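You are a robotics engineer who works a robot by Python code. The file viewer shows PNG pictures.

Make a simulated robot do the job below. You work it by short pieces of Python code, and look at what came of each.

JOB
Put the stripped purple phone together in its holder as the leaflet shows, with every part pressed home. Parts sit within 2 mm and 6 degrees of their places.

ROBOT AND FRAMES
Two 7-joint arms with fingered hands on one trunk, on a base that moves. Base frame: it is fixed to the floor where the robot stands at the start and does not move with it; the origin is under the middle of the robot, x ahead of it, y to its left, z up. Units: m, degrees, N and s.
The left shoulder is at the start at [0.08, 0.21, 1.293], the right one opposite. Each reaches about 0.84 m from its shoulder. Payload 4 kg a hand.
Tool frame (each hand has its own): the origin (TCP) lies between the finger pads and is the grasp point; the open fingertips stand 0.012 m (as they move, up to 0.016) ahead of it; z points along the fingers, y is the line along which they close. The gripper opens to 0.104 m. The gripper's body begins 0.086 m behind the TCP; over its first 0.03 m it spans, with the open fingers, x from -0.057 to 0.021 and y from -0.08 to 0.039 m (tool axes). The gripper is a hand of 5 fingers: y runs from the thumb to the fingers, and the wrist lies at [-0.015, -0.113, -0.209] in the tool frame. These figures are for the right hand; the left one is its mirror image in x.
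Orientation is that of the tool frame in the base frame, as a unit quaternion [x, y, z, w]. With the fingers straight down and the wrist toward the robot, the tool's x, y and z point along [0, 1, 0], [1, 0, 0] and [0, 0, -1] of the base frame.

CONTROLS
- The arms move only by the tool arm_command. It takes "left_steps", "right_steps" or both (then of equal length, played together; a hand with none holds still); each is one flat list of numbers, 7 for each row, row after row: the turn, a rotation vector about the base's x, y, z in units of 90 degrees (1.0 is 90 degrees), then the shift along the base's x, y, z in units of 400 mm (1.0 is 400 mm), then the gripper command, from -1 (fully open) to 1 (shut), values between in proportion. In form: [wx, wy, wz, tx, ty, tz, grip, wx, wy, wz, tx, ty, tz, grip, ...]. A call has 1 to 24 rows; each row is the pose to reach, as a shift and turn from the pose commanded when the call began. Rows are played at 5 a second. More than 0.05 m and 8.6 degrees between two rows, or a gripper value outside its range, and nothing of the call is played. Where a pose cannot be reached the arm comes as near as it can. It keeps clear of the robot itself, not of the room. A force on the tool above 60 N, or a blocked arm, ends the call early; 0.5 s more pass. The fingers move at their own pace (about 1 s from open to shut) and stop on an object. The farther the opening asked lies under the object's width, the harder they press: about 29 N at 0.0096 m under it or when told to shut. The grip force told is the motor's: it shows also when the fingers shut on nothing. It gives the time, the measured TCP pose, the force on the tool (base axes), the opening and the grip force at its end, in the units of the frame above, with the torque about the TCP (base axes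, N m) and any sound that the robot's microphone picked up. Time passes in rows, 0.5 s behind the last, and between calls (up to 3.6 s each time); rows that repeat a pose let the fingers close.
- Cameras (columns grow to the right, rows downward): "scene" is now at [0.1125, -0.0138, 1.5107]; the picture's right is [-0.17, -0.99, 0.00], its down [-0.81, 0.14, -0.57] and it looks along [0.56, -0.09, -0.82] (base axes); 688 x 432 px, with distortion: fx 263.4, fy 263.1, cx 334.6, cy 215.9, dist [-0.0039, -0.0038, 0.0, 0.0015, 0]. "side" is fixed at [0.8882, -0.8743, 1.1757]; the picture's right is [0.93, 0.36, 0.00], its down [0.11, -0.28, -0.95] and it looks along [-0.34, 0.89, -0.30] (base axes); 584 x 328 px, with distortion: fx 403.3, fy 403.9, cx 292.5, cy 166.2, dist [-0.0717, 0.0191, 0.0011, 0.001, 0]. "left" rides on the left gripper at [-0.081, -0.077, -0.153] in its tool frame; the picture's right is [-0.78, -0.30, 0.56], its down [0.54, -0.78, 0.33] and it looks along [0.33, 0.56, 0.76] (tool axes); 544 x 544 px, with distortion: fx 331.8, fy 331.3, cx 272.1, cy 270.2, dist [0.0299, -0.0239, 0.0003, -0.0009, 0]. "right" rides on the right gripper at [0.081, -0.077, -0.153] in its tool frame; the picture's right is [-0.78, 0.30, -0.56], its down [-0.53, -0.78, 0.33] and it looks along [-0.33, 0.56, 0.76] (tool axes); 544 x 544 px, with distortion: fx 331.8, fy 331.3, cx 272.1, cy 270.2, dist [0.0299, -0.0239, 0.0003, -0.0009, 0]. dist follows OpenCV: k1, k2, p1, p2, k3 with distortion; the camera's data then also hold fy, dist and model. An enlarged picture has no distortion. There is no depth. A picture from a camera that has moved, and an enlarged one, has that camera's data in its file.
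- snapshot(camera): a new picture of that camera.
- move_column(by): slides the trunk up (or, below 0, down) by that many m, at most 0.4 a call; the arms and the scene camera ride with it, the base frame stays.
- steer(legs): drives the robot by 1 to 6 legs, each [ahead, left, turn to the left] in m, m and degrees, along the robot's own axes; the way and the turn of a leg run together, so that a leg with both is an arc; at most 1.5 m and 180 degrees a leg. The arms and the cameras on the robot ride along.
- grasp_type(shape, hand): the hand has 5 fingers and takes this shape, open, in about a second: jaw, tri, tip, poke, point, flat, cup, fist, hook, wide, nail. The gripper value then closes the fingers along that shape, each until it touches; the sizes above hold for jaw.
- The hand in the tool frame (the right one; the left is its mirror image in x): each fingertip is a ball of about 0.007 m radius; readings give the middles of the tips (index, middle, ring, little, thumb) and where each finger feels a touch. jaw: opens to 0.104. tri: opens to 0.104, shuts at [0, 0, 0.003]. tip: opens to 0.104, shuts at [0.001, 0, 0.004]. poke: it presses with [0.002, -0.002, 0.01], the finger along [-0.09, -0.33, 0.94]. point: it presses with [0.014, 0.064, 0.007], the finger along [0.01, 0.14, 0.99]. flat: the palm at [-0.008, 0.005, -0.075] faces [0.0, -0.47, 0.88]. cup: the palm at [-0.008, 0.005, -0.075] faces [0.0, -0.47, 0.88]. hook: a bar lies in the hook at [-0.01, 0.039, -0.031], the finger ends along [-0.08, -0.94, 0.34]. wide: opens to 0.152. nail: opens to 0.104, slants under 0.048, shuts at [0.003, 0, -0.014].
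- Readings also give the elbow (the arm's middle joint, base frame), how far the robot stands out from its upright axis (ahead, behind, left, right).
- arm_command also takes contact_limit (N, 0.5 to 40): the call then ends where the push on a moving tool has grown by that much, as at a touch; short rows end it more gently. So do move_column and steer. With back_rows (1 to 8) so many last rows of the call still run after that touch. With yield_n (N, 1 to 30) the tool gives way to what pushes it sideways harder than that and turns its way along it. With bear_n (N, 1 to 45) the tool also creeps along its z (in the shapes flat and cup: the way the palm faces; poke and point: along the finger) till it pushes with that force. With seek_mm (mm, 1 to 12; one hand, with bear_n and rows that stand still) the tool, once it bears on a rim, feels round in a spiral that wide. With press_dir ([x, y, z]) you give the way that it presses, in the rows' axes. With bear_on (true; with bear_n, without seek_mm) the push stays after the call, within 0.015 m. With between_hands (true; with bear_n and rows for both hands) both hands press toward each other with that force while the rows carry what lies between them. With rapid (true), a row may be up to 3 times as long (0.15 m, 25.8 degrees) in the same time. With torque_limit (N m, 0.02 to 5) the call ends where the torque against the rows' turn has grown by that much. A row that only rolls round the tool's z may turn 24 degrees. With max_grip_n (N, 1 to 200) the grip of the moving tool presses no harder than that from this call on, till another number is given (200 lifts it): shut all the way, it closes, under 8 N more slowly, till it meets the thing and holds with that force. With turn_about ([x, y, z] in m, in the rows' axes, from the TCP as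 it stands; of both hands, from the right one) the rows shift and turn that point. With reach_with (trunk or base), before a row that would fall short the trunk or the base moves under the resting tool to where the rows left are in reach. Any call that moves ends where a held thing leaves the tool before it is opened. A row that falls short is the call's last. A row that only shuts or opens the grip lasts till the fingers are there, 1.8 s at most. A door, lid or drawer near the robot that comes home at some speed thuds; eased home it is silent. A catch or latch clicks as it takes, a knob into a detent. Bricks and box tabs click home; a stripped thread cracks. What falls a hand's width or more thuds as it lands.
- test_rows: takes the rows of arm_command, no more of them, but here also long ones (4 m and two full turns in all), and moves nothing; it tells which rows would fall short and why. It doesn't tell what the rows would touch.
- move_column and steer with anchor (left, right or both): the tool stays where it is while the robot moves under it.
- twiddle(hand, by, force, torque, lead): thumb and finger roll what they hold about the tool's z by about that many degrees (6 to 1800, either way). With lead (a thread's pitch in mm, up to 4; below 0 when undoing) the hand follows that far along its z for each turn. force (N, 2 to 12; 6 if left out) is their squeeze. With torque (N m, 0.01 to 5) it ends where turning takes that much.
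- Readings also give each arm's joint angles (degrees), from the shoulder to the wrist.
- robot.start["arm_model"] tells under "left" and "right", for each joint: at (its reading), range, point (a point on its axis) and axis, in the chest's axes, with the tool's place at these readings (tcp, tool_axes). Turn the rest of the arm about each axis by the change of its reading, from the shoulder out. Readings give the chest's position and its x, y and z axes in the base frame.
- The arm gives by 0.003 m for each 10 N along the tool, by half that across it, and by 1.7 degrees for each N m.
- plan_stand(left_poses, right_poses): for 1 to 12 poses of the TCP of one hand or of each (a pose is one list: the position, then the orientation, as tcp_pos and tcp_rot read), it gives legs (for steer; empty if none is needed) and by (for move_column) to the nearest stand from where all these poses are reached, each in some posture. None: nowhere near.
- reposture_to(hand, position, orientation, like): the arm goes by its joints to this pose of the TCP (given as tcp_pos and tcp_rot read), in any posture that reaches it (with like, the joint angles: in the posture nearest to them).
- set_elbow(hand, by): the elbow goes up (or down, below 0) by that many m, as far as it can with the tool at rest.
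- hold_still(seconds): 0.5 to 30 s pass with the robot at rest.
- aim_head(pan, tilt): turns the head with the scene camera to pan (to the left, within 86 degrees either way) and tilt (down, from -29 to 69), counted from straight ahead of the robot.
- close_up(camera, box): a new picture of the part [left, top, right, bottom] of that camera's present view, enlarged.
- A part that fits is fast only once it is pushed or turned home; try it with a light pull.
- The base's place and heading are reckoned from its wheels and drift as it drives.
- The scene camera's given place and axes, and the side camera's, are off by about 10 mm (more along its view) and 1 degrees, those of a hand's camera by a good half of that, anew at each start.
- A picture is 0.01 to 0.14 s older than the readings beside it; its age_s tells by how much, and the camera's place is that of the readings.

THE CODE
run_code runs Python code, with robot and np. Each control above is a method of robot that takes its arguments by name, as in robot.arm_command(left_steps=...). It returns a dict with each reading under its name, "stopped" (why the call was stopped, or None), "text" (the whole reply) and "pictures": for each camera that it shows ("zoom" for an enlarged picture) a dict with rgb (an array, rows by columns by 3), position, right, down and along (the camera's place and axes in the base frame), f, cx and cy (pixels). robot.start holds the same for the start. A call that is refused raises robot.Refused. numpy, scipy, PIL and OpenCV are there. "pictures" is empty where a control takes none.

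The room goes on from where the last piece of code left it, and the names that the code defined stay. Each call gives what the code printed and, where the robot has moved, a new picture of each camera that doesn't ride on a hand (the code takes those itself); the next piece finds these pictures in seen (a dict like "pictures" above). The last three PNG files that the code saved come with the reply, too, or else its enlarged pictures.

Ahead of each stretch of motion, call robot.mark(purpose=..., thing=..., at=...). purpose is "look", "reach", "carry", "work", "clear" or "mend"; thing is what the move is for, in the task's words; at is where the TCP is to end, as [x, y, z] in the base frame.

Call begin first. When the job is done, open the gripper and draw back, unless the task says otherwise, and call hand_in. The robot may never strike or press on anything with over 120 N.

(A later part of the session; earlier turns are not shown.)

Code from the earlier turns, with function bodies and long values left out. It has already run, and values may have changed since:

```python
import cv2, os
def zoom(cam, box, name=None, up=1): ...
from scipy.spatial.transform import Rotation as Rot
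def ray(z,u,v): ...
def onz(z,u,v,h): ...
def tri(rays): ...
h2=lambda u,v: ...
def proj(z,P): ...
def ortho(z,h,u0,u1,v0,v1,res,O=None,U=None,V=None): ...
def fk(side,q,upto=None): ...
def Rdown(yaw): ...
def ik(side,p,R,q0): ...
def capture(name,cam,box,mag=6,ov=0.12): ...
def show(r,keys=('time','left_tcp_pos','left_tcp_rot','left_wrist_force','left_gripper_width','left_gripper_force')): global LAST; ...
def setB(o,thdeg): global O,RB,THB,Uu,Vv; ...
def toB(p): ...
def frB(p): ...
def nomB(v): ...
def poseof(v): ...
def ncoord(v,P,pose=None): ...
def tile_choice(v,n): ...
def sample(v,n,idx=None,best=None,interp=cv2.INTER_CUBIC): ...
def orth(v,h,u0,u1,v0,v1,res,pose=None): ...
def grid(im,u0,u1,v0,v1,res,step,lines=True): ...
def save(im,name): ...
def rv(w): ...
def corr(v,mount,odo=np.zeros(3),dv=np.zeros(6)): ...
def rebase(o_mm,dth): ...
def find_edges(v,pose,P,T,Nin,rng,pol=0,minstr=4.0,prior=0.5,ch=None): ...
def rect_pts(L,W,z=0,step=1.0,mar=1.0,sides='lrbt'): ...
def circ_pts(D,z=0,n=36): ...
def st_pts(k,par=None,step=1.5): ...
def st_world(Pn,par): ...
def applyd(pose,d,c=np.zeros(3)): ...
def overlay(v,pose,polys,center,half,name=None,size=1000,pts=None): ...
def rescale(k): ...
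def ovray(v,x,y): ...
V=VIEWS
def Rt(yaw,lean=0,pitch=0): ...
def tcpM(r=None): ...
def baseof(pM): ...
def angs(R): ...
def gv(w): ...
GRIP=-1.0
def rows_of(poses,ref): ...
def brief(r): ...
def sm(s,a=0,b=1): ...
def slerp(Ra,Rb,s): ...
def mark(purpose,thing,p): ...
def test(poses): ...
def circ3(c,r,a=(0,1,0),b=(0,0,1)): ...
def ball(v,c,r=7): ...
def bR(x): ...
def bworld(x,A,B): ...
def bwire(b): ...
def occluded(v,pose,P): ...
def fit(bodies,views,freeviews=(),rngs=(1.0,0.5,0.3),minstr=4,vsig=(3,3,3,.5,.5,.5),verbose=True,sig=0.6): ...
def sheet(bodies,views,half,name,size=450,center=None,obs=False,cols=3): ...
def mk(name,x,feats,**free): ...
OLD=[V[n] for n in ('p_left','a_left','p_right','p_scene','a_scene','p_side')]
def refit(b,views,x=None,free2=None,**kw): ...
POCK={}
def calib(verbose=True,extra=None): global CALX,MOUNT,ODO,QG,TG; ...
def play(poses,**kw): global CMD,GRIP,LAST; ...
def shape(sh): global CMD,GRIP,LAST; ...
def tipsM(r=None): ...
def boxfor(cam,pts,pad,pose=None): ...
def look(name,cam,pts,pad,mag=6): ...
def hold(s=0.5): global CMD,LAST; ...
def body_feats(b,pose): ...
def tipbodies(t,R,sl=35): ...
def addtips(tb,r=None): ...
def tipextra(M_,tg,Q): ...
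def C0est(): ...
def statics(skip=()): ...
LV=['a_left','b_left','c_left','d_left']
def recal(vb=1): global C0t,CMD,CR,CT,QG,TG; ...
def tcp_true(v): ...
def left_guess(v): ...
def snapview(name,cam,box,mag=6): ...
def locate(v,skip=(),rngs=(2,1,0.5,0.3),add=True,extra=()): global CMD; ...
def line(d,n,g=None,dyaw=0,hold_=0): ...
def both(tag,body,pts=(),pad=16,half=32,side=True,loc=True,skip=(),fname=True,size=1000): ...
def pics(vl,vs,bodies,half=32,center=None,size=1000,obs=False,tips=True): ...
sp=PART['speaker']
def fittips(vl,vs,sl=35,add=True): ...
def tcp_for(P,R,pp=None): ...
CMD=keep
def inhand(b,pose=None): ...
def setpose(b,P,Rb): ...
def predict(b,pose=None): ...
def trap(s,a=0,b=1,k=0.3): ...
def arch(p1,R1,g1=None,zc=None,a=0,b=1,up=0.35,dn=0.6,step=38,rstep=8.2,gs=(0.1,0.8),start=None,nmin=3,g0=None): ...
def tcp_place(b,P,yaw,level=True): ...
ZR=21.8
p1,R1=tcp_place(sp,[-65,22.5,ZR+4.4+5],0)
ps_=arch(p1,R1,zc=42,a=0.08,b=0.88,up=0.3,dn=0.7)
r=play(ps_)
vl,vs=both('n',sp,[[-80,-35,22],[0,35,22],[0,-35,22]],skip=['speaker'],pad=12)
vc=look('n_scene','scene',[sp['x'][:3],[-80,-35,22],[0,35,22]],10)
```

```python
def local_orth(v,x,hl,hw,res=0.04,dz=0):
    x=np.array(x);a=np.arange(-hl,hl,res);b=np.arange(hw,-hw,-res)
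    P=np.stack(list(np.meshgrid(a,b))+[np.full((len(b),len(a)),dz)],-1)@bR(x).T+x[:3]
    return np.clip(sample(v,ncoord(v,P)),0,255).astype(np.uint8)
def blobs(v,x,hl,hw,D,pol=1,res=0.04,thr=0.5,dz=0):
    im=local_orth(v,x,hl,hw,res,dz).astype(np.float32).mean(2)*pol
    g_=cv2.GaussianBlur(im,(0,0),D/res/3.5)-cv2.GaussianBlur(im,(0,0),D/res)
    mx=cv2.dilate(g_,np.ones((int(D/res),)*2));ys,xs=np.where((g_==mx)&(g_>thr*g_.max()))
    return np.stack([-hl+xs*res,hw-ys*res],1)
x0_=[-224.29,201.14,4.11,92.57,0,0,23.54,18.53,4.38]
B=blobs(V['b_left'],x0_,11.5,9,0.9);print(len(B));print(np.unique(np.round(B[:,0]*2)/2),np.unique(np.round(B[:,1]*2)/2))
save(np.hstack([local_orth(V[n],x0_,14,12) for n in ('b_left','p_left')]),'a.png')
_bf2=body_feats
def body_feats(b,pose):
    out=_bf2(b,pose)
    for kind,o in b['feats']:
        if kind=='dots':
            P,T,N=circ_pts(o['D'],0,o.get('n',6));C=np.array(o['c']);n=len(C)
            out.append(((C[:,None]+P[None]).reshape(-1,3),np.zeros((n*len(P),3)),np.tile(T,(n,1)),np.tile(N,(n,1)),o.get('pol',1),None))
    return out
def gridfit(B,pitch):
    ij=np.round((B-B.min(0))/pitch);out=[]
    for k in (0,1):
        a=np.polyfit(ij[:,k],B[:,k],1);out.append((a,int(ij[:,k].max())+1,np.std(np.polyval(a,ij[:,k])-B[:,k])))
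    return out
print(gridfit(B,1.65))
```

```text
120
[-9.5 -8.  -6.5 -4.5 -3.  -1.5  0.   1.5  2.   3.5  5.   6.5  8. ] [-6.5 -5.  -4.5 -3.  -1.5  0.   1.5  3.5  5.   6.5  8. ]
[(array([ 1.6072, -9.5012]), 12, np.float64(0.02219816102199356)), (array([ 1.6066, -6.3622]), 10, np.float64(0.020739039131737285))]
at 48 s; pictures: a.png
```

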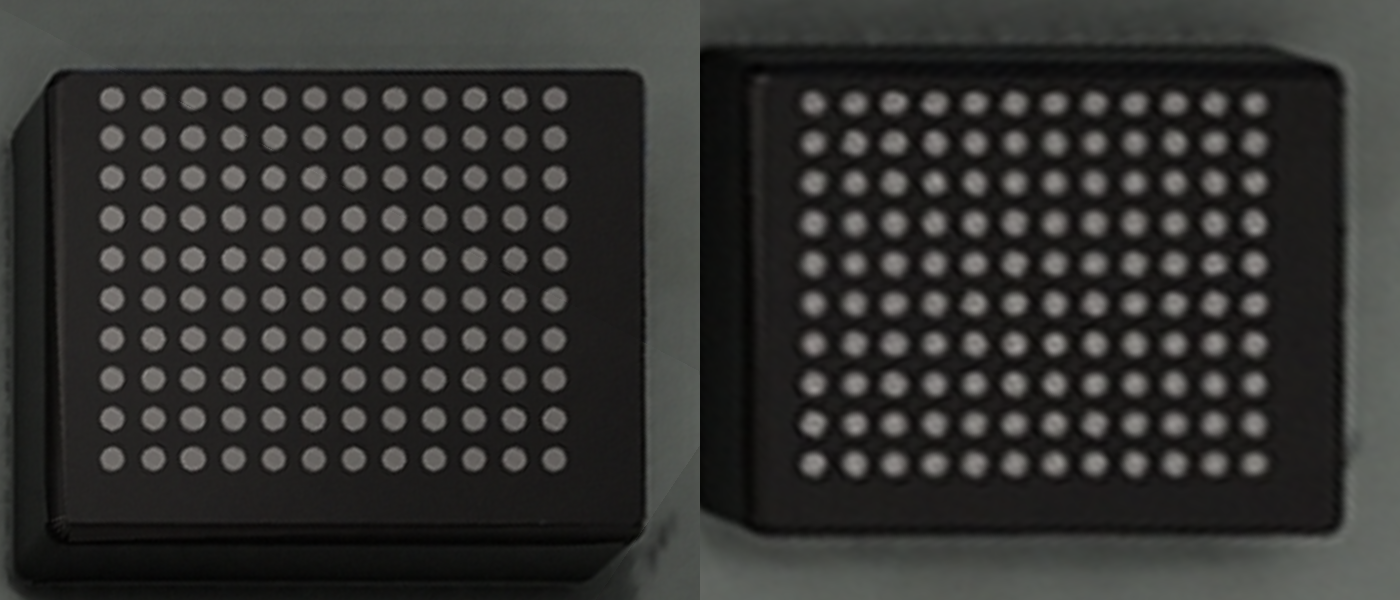

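```python
def attach(bx,feat,views,**free):
    """fit a feature group on its own and return its offset in the body's frame"""
    d=mk('feat',list(bx[:6])+[1,1,0],[feat],**(free or dict(u=.5,v=.5,z=.5)))
    fit([d],views,rngs=(0.45,0.3,0.25),minstr=3)
    return bR(np.array(bx)).T@(np.array(d['x'][:3])-bx[:3])
G=np.array([[-9.5+1.607*i,-6.362+1.607*j,0] for i in range(12) for j in range(10)])
vv=[V[n] for n in ('b_left','c_left','d_left','p_left','p_scene')]
b0=mk('spk0',x0_,[('sil',dict(pol=-1))],u=.3,v=.3,z=.3,yaw=.5,L=.3,W=.3,H=.3);fit([b0],vv+[V['p_side']],rngs=(.4,.3))
off=attach(b0['x'],('dots',dict(D=0.95,c=G)),vv);print(off)
sp['x'][6:9]=b0['x'][6:9];sp['feats']=[('dots',dict(D=0.95,c=G+off))]
for n in 'mn':
    v=V[n+'_left'];P=tcp_true(v);sp['hold']=(np.array([-0.04,-0.47,-7.94]),sp['hold'][1])
    if n=='m': sp['x'][:6]=[-223.92,201.13,15.3,99.23,0.92,-1.64]
    else: predict(sp,P)
    sp['free']=dict(u=1,v=1,yaw=3,z=1,rx=3,ry=3);fit([sp],[v],rngs=(.7,.5,.3,.25),minstr=3);inhand(sp,P)
pics(vl,None,[sp,POCK['speaker']],half=20,tips=False,obs=True)
```

```text
spk0     [-224.29  201.16    3.96   92.62    0.      0.     23.65   18.62    4.11] sd [0.01 0.01 0.03 0.04 0.03 0.04 0.07] b_left:128/0.10 c_left:117/0.20 d_left:73/0.27 p_left:128/0.26 p_scene:128/0.09 p_side:128/0.23
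feat     [-224.17  201.05    4.34   92.62    0.      0.      1.      1.      0.  ] sd [0.01 0.01 0.01] b_left:720/0.30 c_left:720/0.30 d_left:666/0.29 p_left:720/0.34 p_scene:296/0.20
[-0.124  -0.1184  0.3735]
speaker  [-224.15  201.3    14.85   99.42    1.93   -1.52   23.65   18.62    4.11] sd [0.14 0.06 0.06 0.14 0.09 0.09] m_left:509/0.28
   in hand [ 0.04 -0.25 -7.46]
speaker  [-64.5   22.67  30.78  -0.45   2.21  -3.09  23.65  18.62   4.11] sd [0.06 0.11 0.05 0.12 0.08 0.08] n_left:565/0.30
   in hand [-0.24 -1.06 -7.69]
at 48 s; pictures: b.png
```

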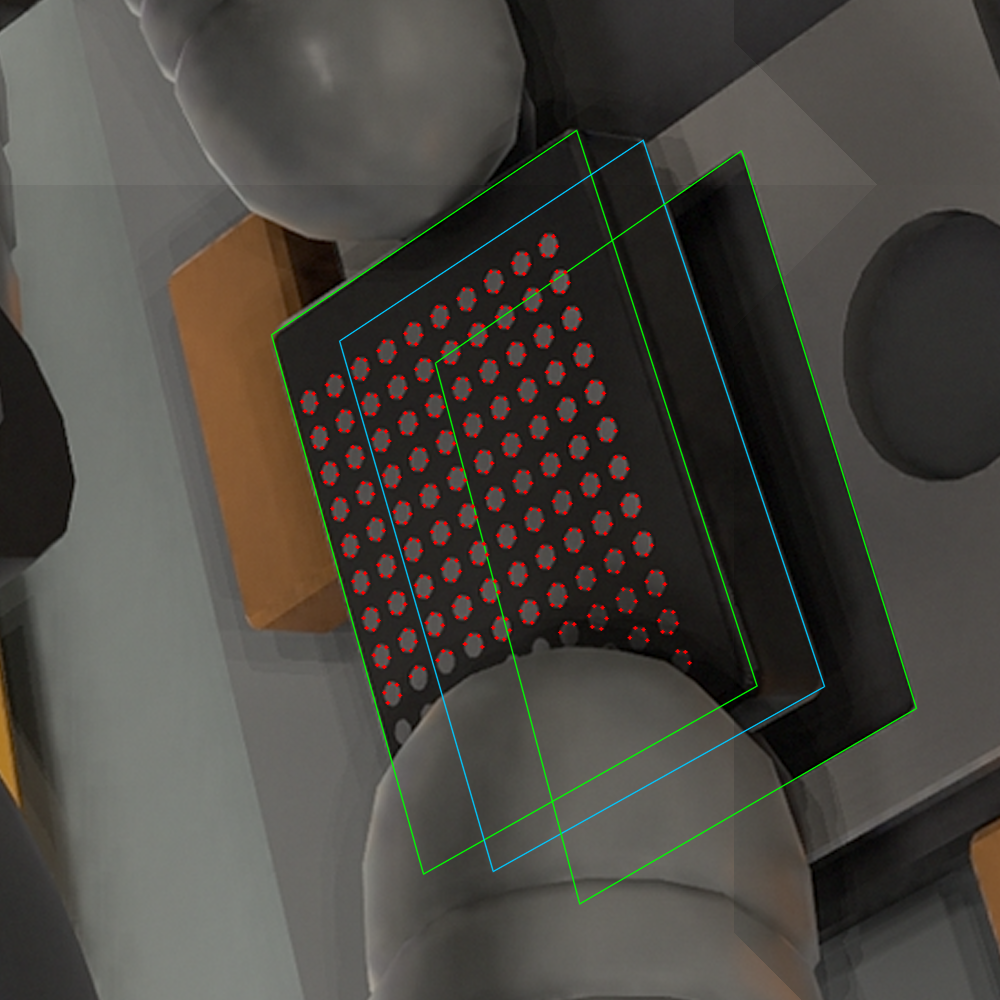

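```python
recal();CMD=tcp_true(vl);inhand(sp)
p1,R1=tcp_place(sp,[-65,22.5,ZR+4.15+1.8],0);print(p1-CMD[0],angs(R1))
r=play(arch(p1,R1,nmin=4,b=0.75),contact_limit=2.5)
def measure(tag,b,pts,free=None,rngs=(.7,.5,.3,.25),side=False,skip=None,pad=10,minstr=3,extra=()):
    predict(b)
    vl,vs=both(tag,b,pts,skip=skip or [b['name']],pad=pad,side=side,loc=False)
    locate(vl,skip=skip or [b['name']],extra=extra)
    if vs is not None: vs['occ']=vl['occ']
    predict(b);b['free']=free or dict(u=1,v=1,yaw=3,z=1,rx=3,ry=3)
    fit([b],[vl]+([vs] if side else []),rngs=rngs,minstr=minstr);inhand(b)
    return vl,vs
vl,vs=measure('o',sp,[[-80,-35,22],[-30,-35,22]])
pics(vl,None,[sp,POCK['speaker']],half=20,tips=False,obs=True)
```

```text
ct [ -80.86  -75.79 -150.21    0.22    0.15    0.5 ] [0.17 0.2  0.16 0.05 0.04 0.06] TG [-0.08  0.82  0.95  0.04 -0.04  0.12] [0.24 0.3  0.25 0.03 0.03 0.07]
   j_left     [-1.71  0.05  0.67 -0.26 -0.53 -0.09 -0.06  0.11  0.06 -0.08  0.18  0.04]
   l_left     [-0.02  0.78 -0.04  0.39  0.09 -0.15 -0.03 -0.14  0.08  0.01 -0.04 -0.05]
   m_left     [ 0.67 -0.3   1.31 -0.94 -0.25 -0.67  0.09 -0.12  0.1  -0.06  0.07  0.03]
   n_left     [-0.02  0.13 -0.14  0.66 -0.79 -0.26 -0.1   0.02 -0.05 -0.21  0.12 -0.09]
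   in hand [-0.25 -1.18 -7.69]
[-0.9269 -0.4589 -3.1329] [-85.5619   9.4517  -4.5644]
t=48.5 stop: None | tcp [-65.53  25.43  19.73] ang [-85.68   9.13  -4.85] F [ 0.7 -0.1  0.1] w 19.0 gf 4.3 idx [ -3.5  15.3 -13. ] th [ -1.7 -19.4 -14.8]
   > left_touch: [[0.0011, 0.0101, -0.0079], -, -, -, [0.0017, -0.0142, -0.0078]]
   > left joints allow a turn about the tool's z of: [190.0, -80.0]
    err [-0.98  1.37 -0.41] [-0.34  0.25 -0.07]
view o_left [ 0.73 -1.08 -0.84  0.27  0.05  0.05] sd [0.16 0.12 0.15 0.05 0.06 0.03] inl 318/364 med 0.34
   true tcp [-64.63  24.86  19.08] [-85.65   9.54  -4.98]  read-true [-0.9   0.57  0.64] [-0.03 -0.41  0.13]
speaker  [-64.63  23.63  26.44   1.49   1.46   2.93  23.65  18.62   4.11] sd [0.05 0.1  0.05 0.13 0.08 0.08] o_left:579/0.28
   in hand [ 0.01 -0.74 -7.43]
at 49 s; pictures: scene, side, b.png
```

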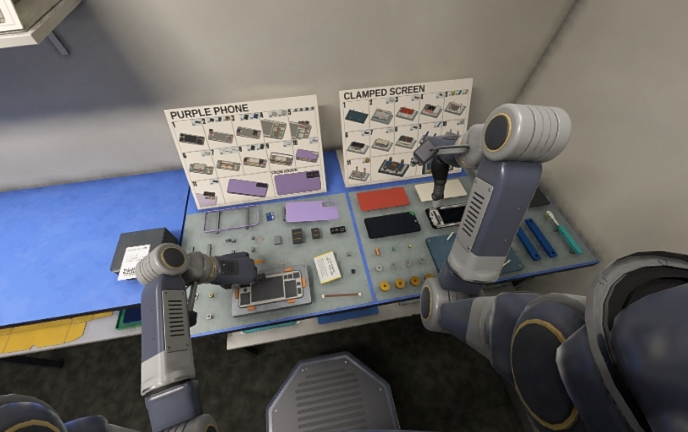

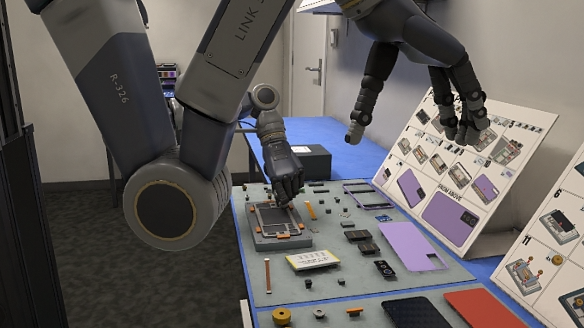

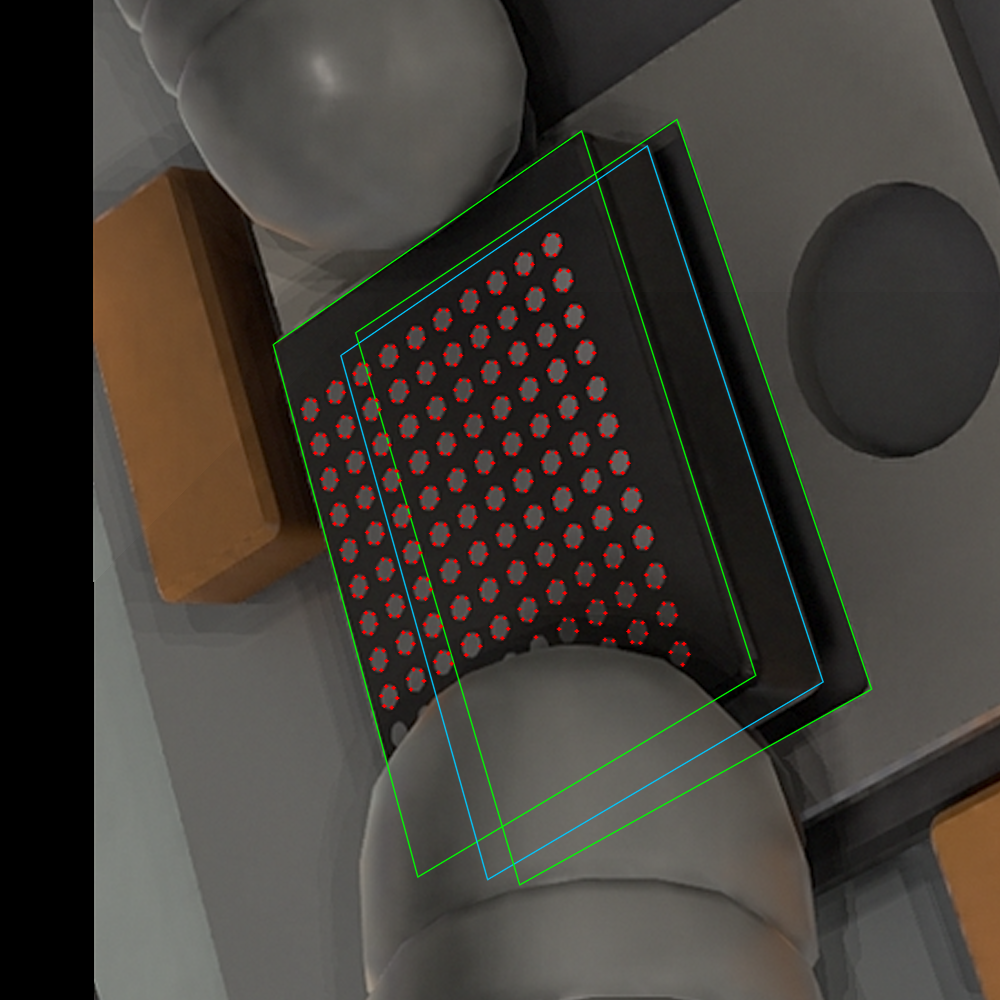

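```python
p1,R1=tcp_place(sp,[-65,22.5,ZR+4.15+0.2],0);print(p1-CMD[0],angs(R1))
r=play(arch(p1,R1,nmin=3),contact_limit=2.5)
vl,vs=measure('p',sp,[[-80,-35,22],[-30,-35,22]])
pics(vl,None,[sp,POCK['speaker']],half=20,tips=False,obs=True)
```

```text
[ 0.0427 -1.3158 -0.31  ] [-86.744    7.929   -2.0944]
t=49.4 stop: None | tcp [-65.84  22.99  17.83] ang [-86.58   7.48  -1.94] F [ 0.7 -0.4 -0.3] w 19.0 gf 4.7 idx [ -3.5  15.3 -13. ] th [ -1.7 -19.4 -14.8]
   > left_touch: [[0.0008, 0.0107, -0.0075], -, -, -, [0.0025, -0.0131, -0.0076]]
   > left joints allow a turn about the tool's z of: [190.0, -80.0]
    err [-1.25 -0.55 -0.95] [-0.44 -0.18  0.14]
view p_left [ 0.47 -0.11  0.29  0.32  0.18 -0.03] sd [0.17 0.12 0.16 0.05 0.06 0.03] inl 312/342 med 0.31
   true tcp [-65.45  23.68  19.38] [-86.68   7.78  -2.15]  read-true [-0.39 -0.69 -1.55] [ 0.09 -0.3   0.21]
speaker  [-65.86  22.65  26.74   0.09   0.25   0.09  23.65  18.62   4.11] sd [0.06 0.1  0.05 0.13 0.08 0.08] p_left:579/0.27
   in hand [-0.   -0.74 -7.41]
at 49 s; pictures: scene, side, b.png
```

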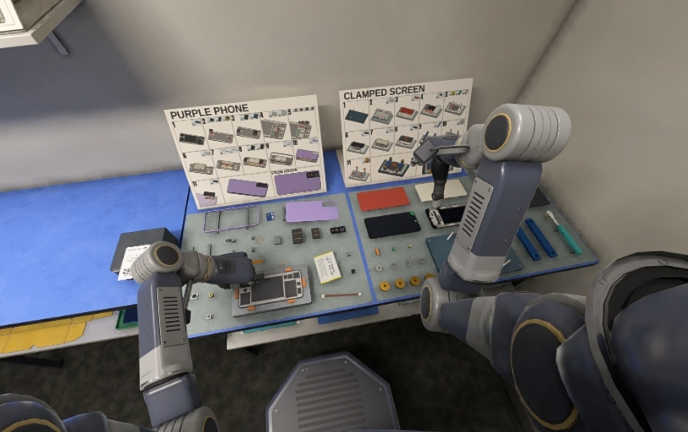

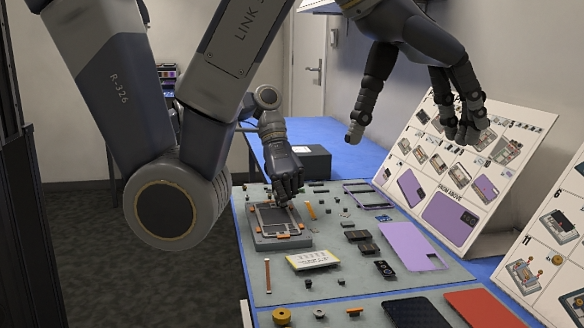

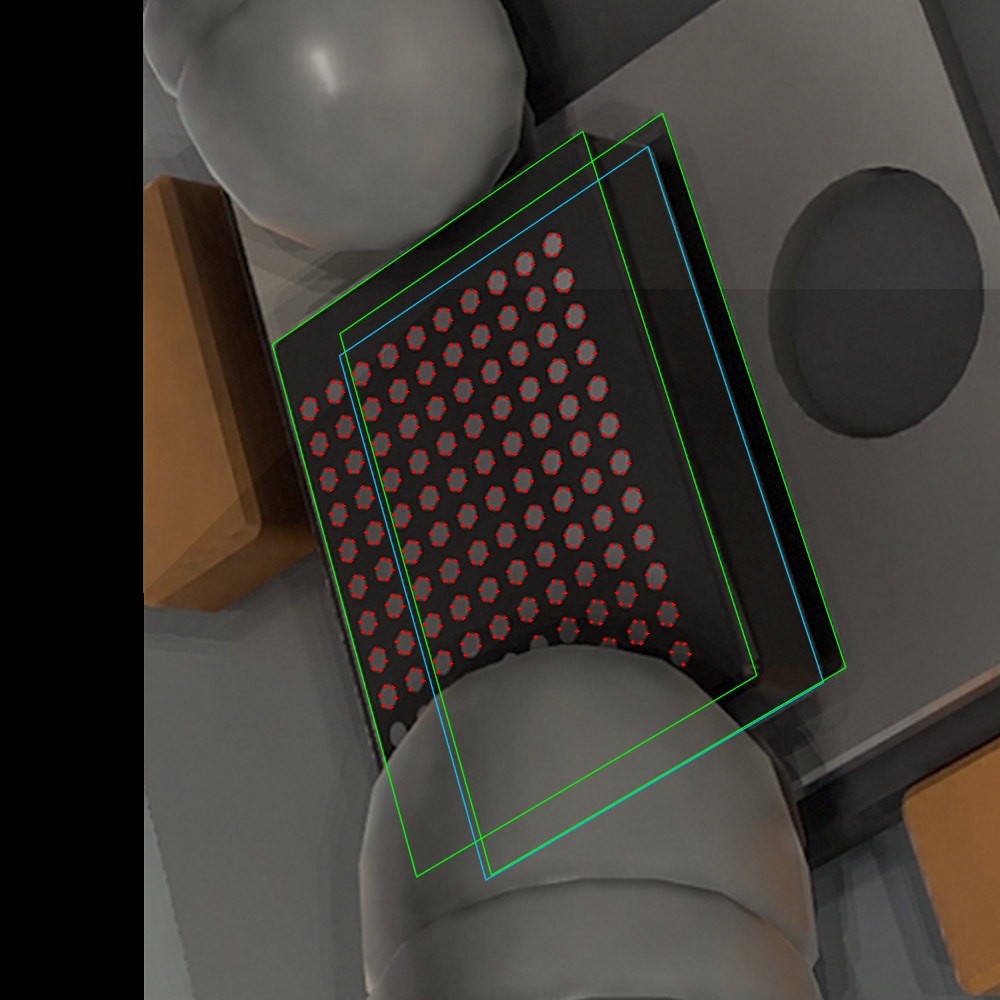

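```python
vl['name']='pp_left';V['pp_left']=vl;V['p_left']=OLD[0];LV.remove('p_left');LV.append('pp_left')
NT=0
def tag():
    global NT;NT+=1;return 'v%d'%NT
p0,R_=CMD;d=np.array([-65,22.5,0])-[sp['x'][0],sp['x'][1],0]
ps_=[(p0+d*0.5,R_,1.0),(p0+d,R_,1.0)]+[(p0+d-[0,0,0.6*i],R_,1.0) for i in range(1,7)]
r=play(ps_,contact_limit=2.0)
vl,vs=measure(tag(),sp,[[-80,-35,22],[-30,-35,22]])
pics(vl,None,[sp,POCK['speaker']],half=20,tips=False,obs=True)
```

```text
t=51.6 stop: stopped in row 8 (left hand): the force on the tool changed by as much as was asked; the commanded pose now lies on the row's line, as far along as the tool got | tcp [-64.87  23.18  16.43] ang [-86.58   7.48  -1.94] F [0.6 0.8 0. ] w 19.0 gf 5.2 idx [ -3.5  15.3 -13. ] th [ -1.7 -19.4 -14.8]
   > left_touch: [[0.0005, 0.0109, -0.0084], -, -, -, [0.0029, -0.0132, -0.0073]]
   > left joints allow a turn about the tool's z of: [190.0, -80.0]
   > stopped in row 8 (left hand): the force on the tool changed by as much as was asked; the commanded pose now lies on the row's line, as far along as the tool got
    err [-0.27 -0.35  0.65] [-0.29 -0.22  0.07]
view v1_left [-0.41 -0.06  0.66  0.35  0.14 -0.12] sd [0.16 0.11 0.16 0.05 0.06 0.03] inl 310/342 med 0.27
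   true tcp [-64.36  23.61  17.57] [-86.71   7.72  -2.06]  read-true [-0.5  -0.43 -1.14] [ 0.13 -0.24  0.12]
speaker  [-64.68  22.75  24.85  -0.11  -0.04   0.21  23.65  18.62   4.11] sd [0.06 0.1  0.05 0.13 0.08 0.08] v1_left:581/0.27
   in hand [ 0.14 -0.63 -7.31]
at 52 s; pictures: scene, side, b.png
```

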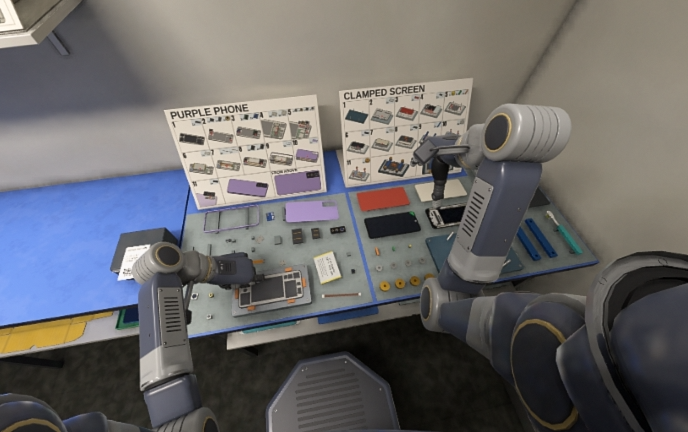

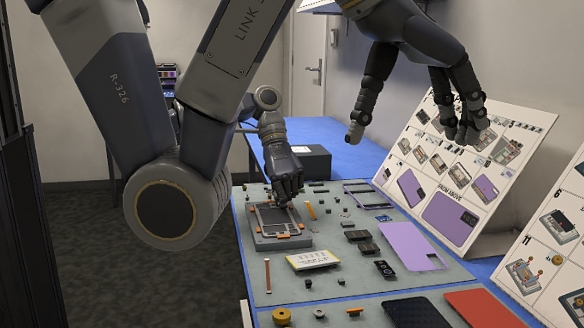

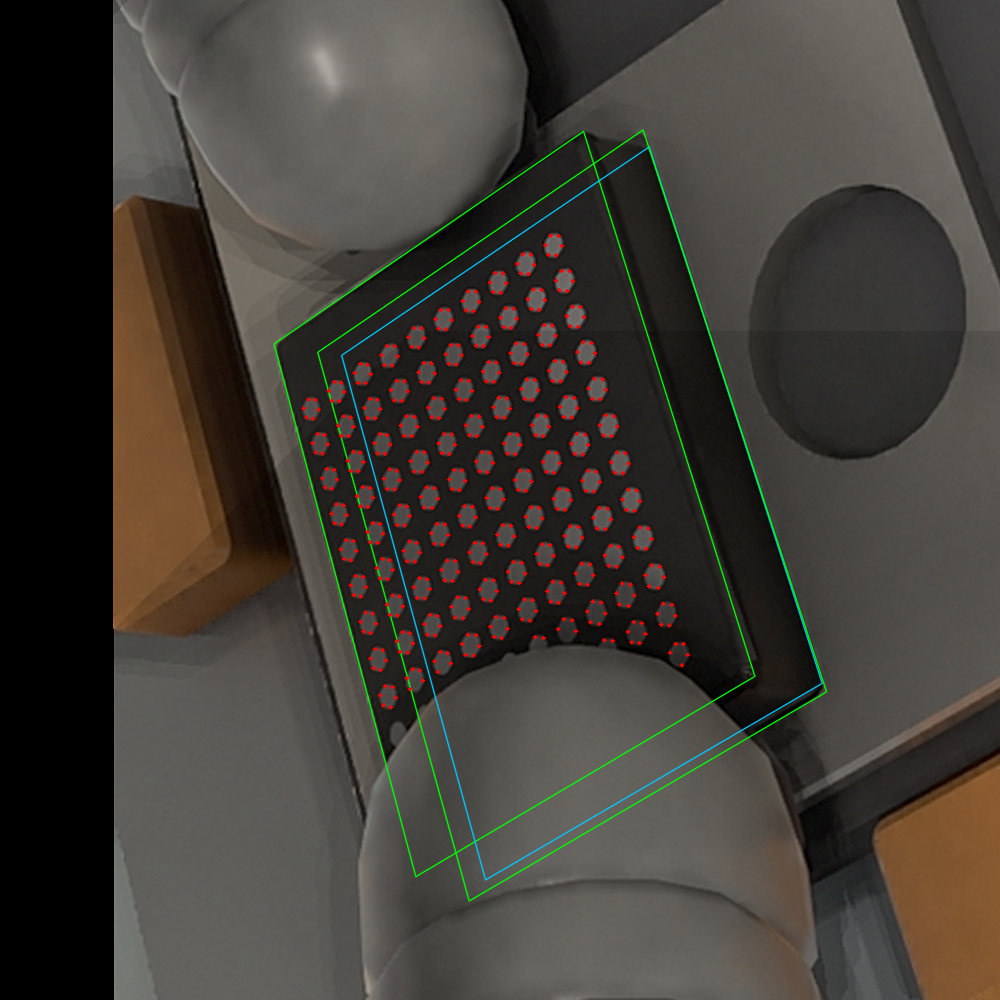

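```python
mark('work','loudspeaker',CMD[0]-[0,0,1])
r=play([(CMD[0],CMD[1],1.0)]*6,bear_n=8)
vl,vs=measure(tag(),sp,[[-80,-35,22],[-30,-35,22]])
pics(vl,None,[sp,POCK['speaker']],half=20,tips=False,obs=True)
```

```text
t=52.9 stop: None | tcp [-64.15  23.54  16.13] ang [-86.73   7.47  -1.95] F [-0.3 -0.9  8. ] w 20.0 gf 4.8 idx [ -3.   15.8 -13.9] th [ -1.7 -19.4 -14.8]
   > left_mean force: [-0.16, 0.14, 6.31]
   > left_touch: [[-0.0025, 0.0118, -0.008], -, -, -, [0.0002, -0.0134, -0.0081]]
   > left joints allow a turn about the tool's z of: [190.0, -80.0]
    err [ 0.22 -0.07 -1.44] [-0.24 -0.12 -0.03]
view v2_left [-0.2  -0.05 -0.23  0.32  0.02 -0.04] sd [0.16 0.11 0.16 0.05 0.06 0.03] inl 306/347 med 0.29
   true tcp [-64.04  24.01  16.36] [-86.75   7.84  -1.93]  read-true [-0.1  -0.47 -0.23] [ 0.02 -0.37 -0.02]
speaker  [-64.66  22.89  24.23  -0.31   0.37  -1.68  23.65  18.62   4.11] sd [0.06 0.1  0.05 0.13 0.08 0.09] v2_left:573/0.28
   in hand [ 0.   -0.95 -7.92]
at 53 s; pictures: scene, side, b.png
```

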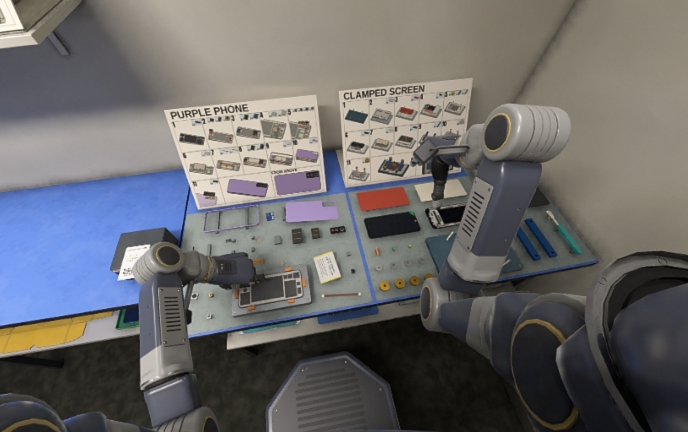

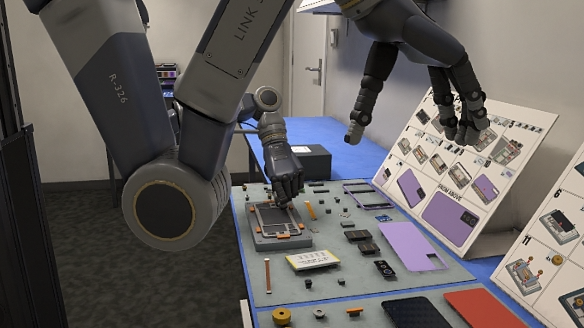

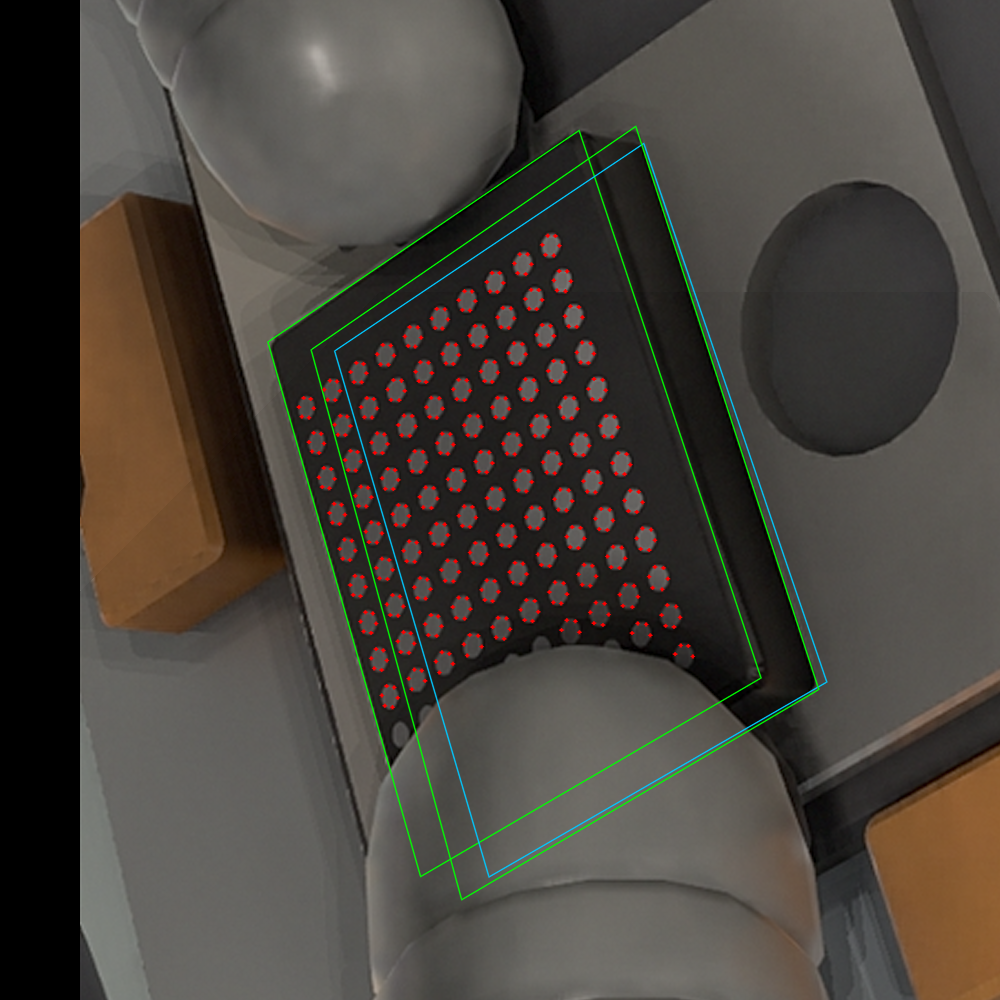

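```python
p0,R_=CMD;R1=Rt(-87,0);pt=tcp_for([-65,22.5,27.0],R1,[-2.5,0,-5.6])
mark('work','loudspeaker',pt-[0,0,3])
ps_=[(p0+[0,0,0.8],R_,gv(30)),(p0+[0,0,1.2],R_,gv(30)),(p0+[0,0,4],R_,gv(30))]
ps_+=[(pt+[0,0,2],slerp(R_,R1,0.5),gv(26)),(pt+[0,0,2],R1,gv(16)),(pt+[0,0,1],R1,gv(8)),(pt,R1,gv(8))]
r=play(ps_)
r=play([(CMD[0],CMD[1],GRIP)]*10,bear_n=15)
sp['hold']=None
def remeasure(b,pts,x=None,free=None,rngs=(.7,.5,.3,.25),side=True,pad=10,minstr=3,extra=()):
    if x is not None: b['x'][:6]=[float(a) for a in x]
    vl,vs=both(tag(),b,pts,pad=pad,side=side,loc=False)
    locate(vl,skip=[b['name']],extra=extra)
    if vs is not None: vs['occ']=vl['occ']
    b['free']=free or dict(u=1,v=1,yaw=3,z=1,rx=3,ry=3)
    fit([b],[vl]+([vs] if side else []),rngs=rngs,minstr=minstr)
    return vl,vs
vl,vs=remeasure(sp,[[-80,-35,22],[-30,-35,22]],[-64.8,22.7,23.9,0,0,0])
pics(vl,vs,[sp,POCK['speaker']],half=25,tips=False,obs=True)
```

```text
t=56.3 stop: None | tcp [-66.39  23.6   18.43] ang [-87.04  -0.43   0.  ] F [ 1.1 -0.4  0.1] w 10.8 gf 5.0 idx [ -3.4  12.7 -13.8] th [ -1.5 -13.5 -14.7]
   > left_touch: [[-0.0056, 0.0114, -0.0073], -, -, -, -]
   > left joints allow a turn about the tool's z of: [140.0, -180.0]
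    err [-1.26 -1.4  -2.97] [-0.43 -0.03 -0.04]
t=58.8 stop: None | tcp [-65.    26.04  19.23] ang [-86.93  -0.14   0.22] F [-0.9  0.6 15.9] w 11.0 gf 0.0 idx [ -4.   11.8 -13.1] th [ -1.5 -14.3 -13.7]
   > left_mean force: [-2.39, 0.4, 14.93]
   > left_touch: [[-0.0069, 0.0105, -0.0075], -, -, -, [0.0021, -0.008, -0.0069]]
   > left joints allow a turn about the tool's z of: [140.0, -180.0]
    err [1.39 2.44 0.8 ] [ 0.3  -0.2   0.11]
view v3_left [-1.09 -0.62 -0.37  0.26  0.06 -0.02] sd [0.16 0.15 0.13 0.06 0.06 0.03] inl 322/360 med 0.27
   true tcp [-65.72  25.62  19.11] [-86.95   0.11   0.18]  read-true [0.72 0.42 0.12] [ 0.02 -0.25  0.04]
speaker  [-64.44  23.24  23.32   0.03   0.55  -0.23  23.65  18.62   4.11] sd [0.04 0.04 0.05 0.07 0.1  0.11] v3_left:449/0.24 v3_side:16/0.91
at 59 s; pictures: scene, side, a.png, b.png
```

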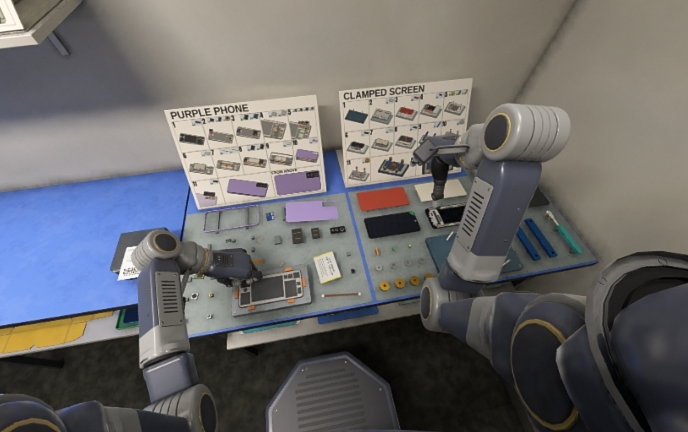

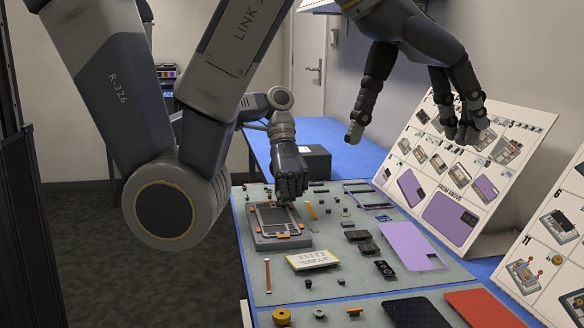

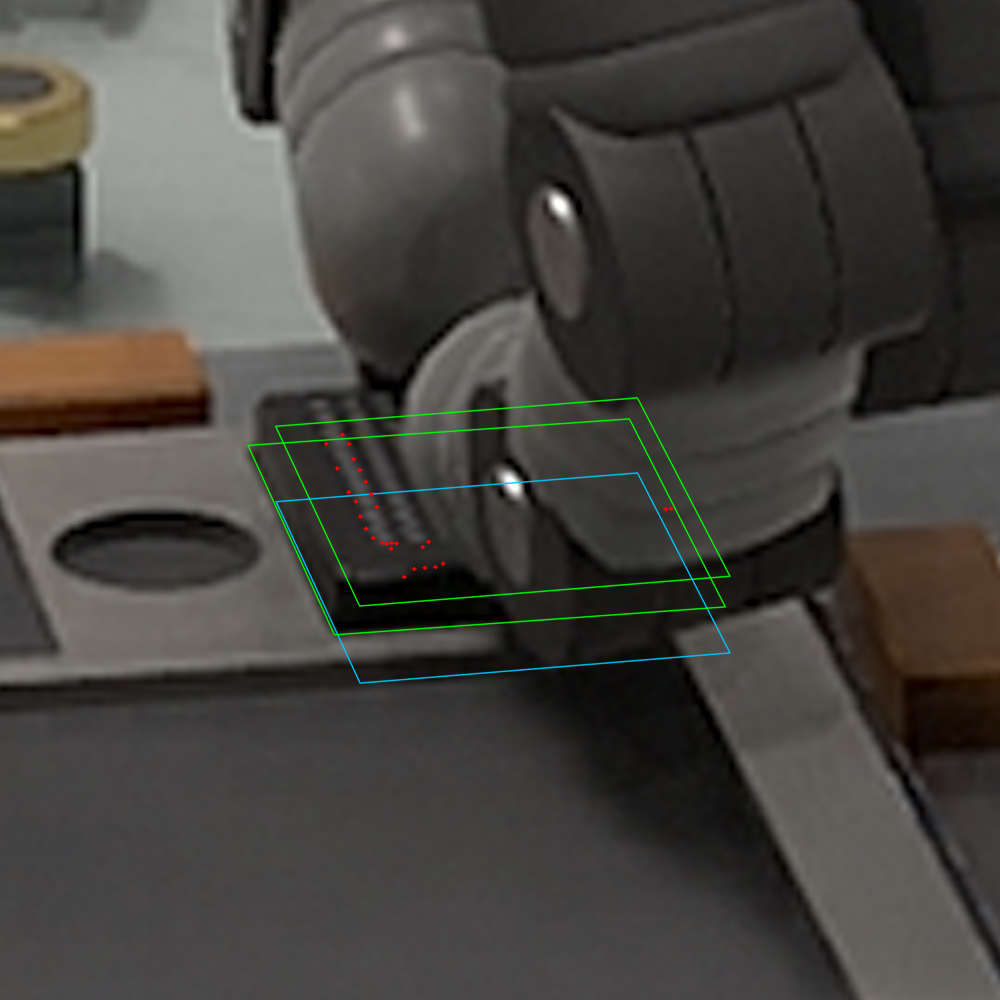

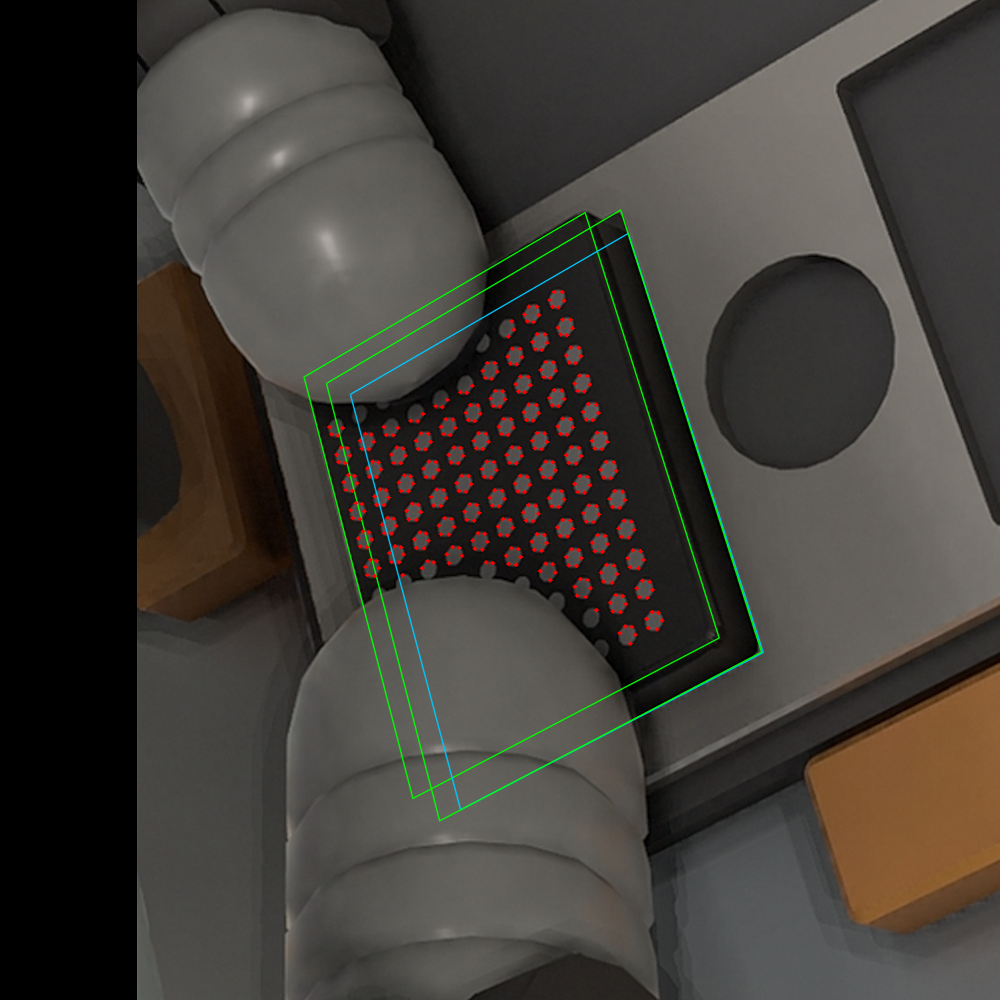

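```python
_bf3=body_feats
def body_feats(b,pose):
    out=_bf3(b,pose)
    for kind,o in b['feats']:
        if kind=='sdots':
            P,T,N=circ_pts(o['D'],0,o.get('n',6));C=np.array(o['c']);n=len(C)
            out.append((np.tile(P,(n,1)),np.repeat(C,len(P),0),np.tile(T,(n,1)),np.tile(N,(n,1)),o.get('pol',1),None))
    return out
for names_ in (('b_left',),('c_left',),('d_left',),('p_left',),('b_left','c_left','d_left','p_left')):
    d=mk('sd',[-224.17,201.05,4.34,92.62,0,0,1,1,0],[('sdots',dict(D=0.95,c=G))],u=.5,v=.5,yaw=1,L=.05,W=.05,**({'z':.5} if len(names_)>1 else {}))
    fit([d],[V[n] for n in names_],rngs=(.4,.3),verbose=False);print(names_,np.round(d['x'],4),np.array(d['x'][6:8])*1.607)
d=mk('sd',[-64.9,22.6,24.6,0,0,0,1,1,0],[('sdots',dict(D=0.95,c=G+[off[0],off[1],0]))],u=.5,v=.5,yaw=1,L=.05,W=.05)
for z in (24.0,24.5,25.0):
    d['x'][:3]=[-64.44-(z-23.69)*0.47,23.24-(z-23.69)*0.55,z];fit([d],[vl],rngs=(.4,.3),verbose=False);print(np.round(d['x'],3),np.array(d['x'][6:8])*1.607)
sp['x'][:6]=[-65,22.55,24.4,0,0,0]
pics(vl,vs,[sp,POCK['speaker']],half=18,tips=False)
```

```text
('b_left',) [-224.1674  201.0333    4.34     92.5085    0.        0.        0.9987    0.9975    0.    ] [1.6049 1.603 ]
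('c_left',) [-224.1619  201.0389    4.34     92.537     0.        0.        0.9979    0.9971    0.    ] [1.6036 1.6023]
('d_left',) [-224.1705  201.0509    4.34     92.5223    0.        0.        0.9967    0.9962    0.    ] [1.6017 1.6008]
('p_left',) [-224.1417  201.0265    4.34     92.5645    0.        0.        0.9956    0.9984    0.    ] [1.6    1.6045]
('b_left', 'c_left', 'd_left', 'p_left') [-224.1563  201.0332    4.3561   92.5278    0.        0.        0.9976    0.9969    0.    ] [1.6032 1.602 ]
[-64.601  23.067  24.     -0.065   0.      0.      1.004   1.007   0.   ] [1.6132 1.619 ]
[-64.852  22.782  24.5    -0.066   0.      0.      1.      1.004   0.   ] [1.6078 1.6134]
[-65.104  22.498  25.     -0.067   0.      0.      0.997   1.001   0.   ] [1.6023 1.6078]
at 59 s; pictures: a.png, b.png
```

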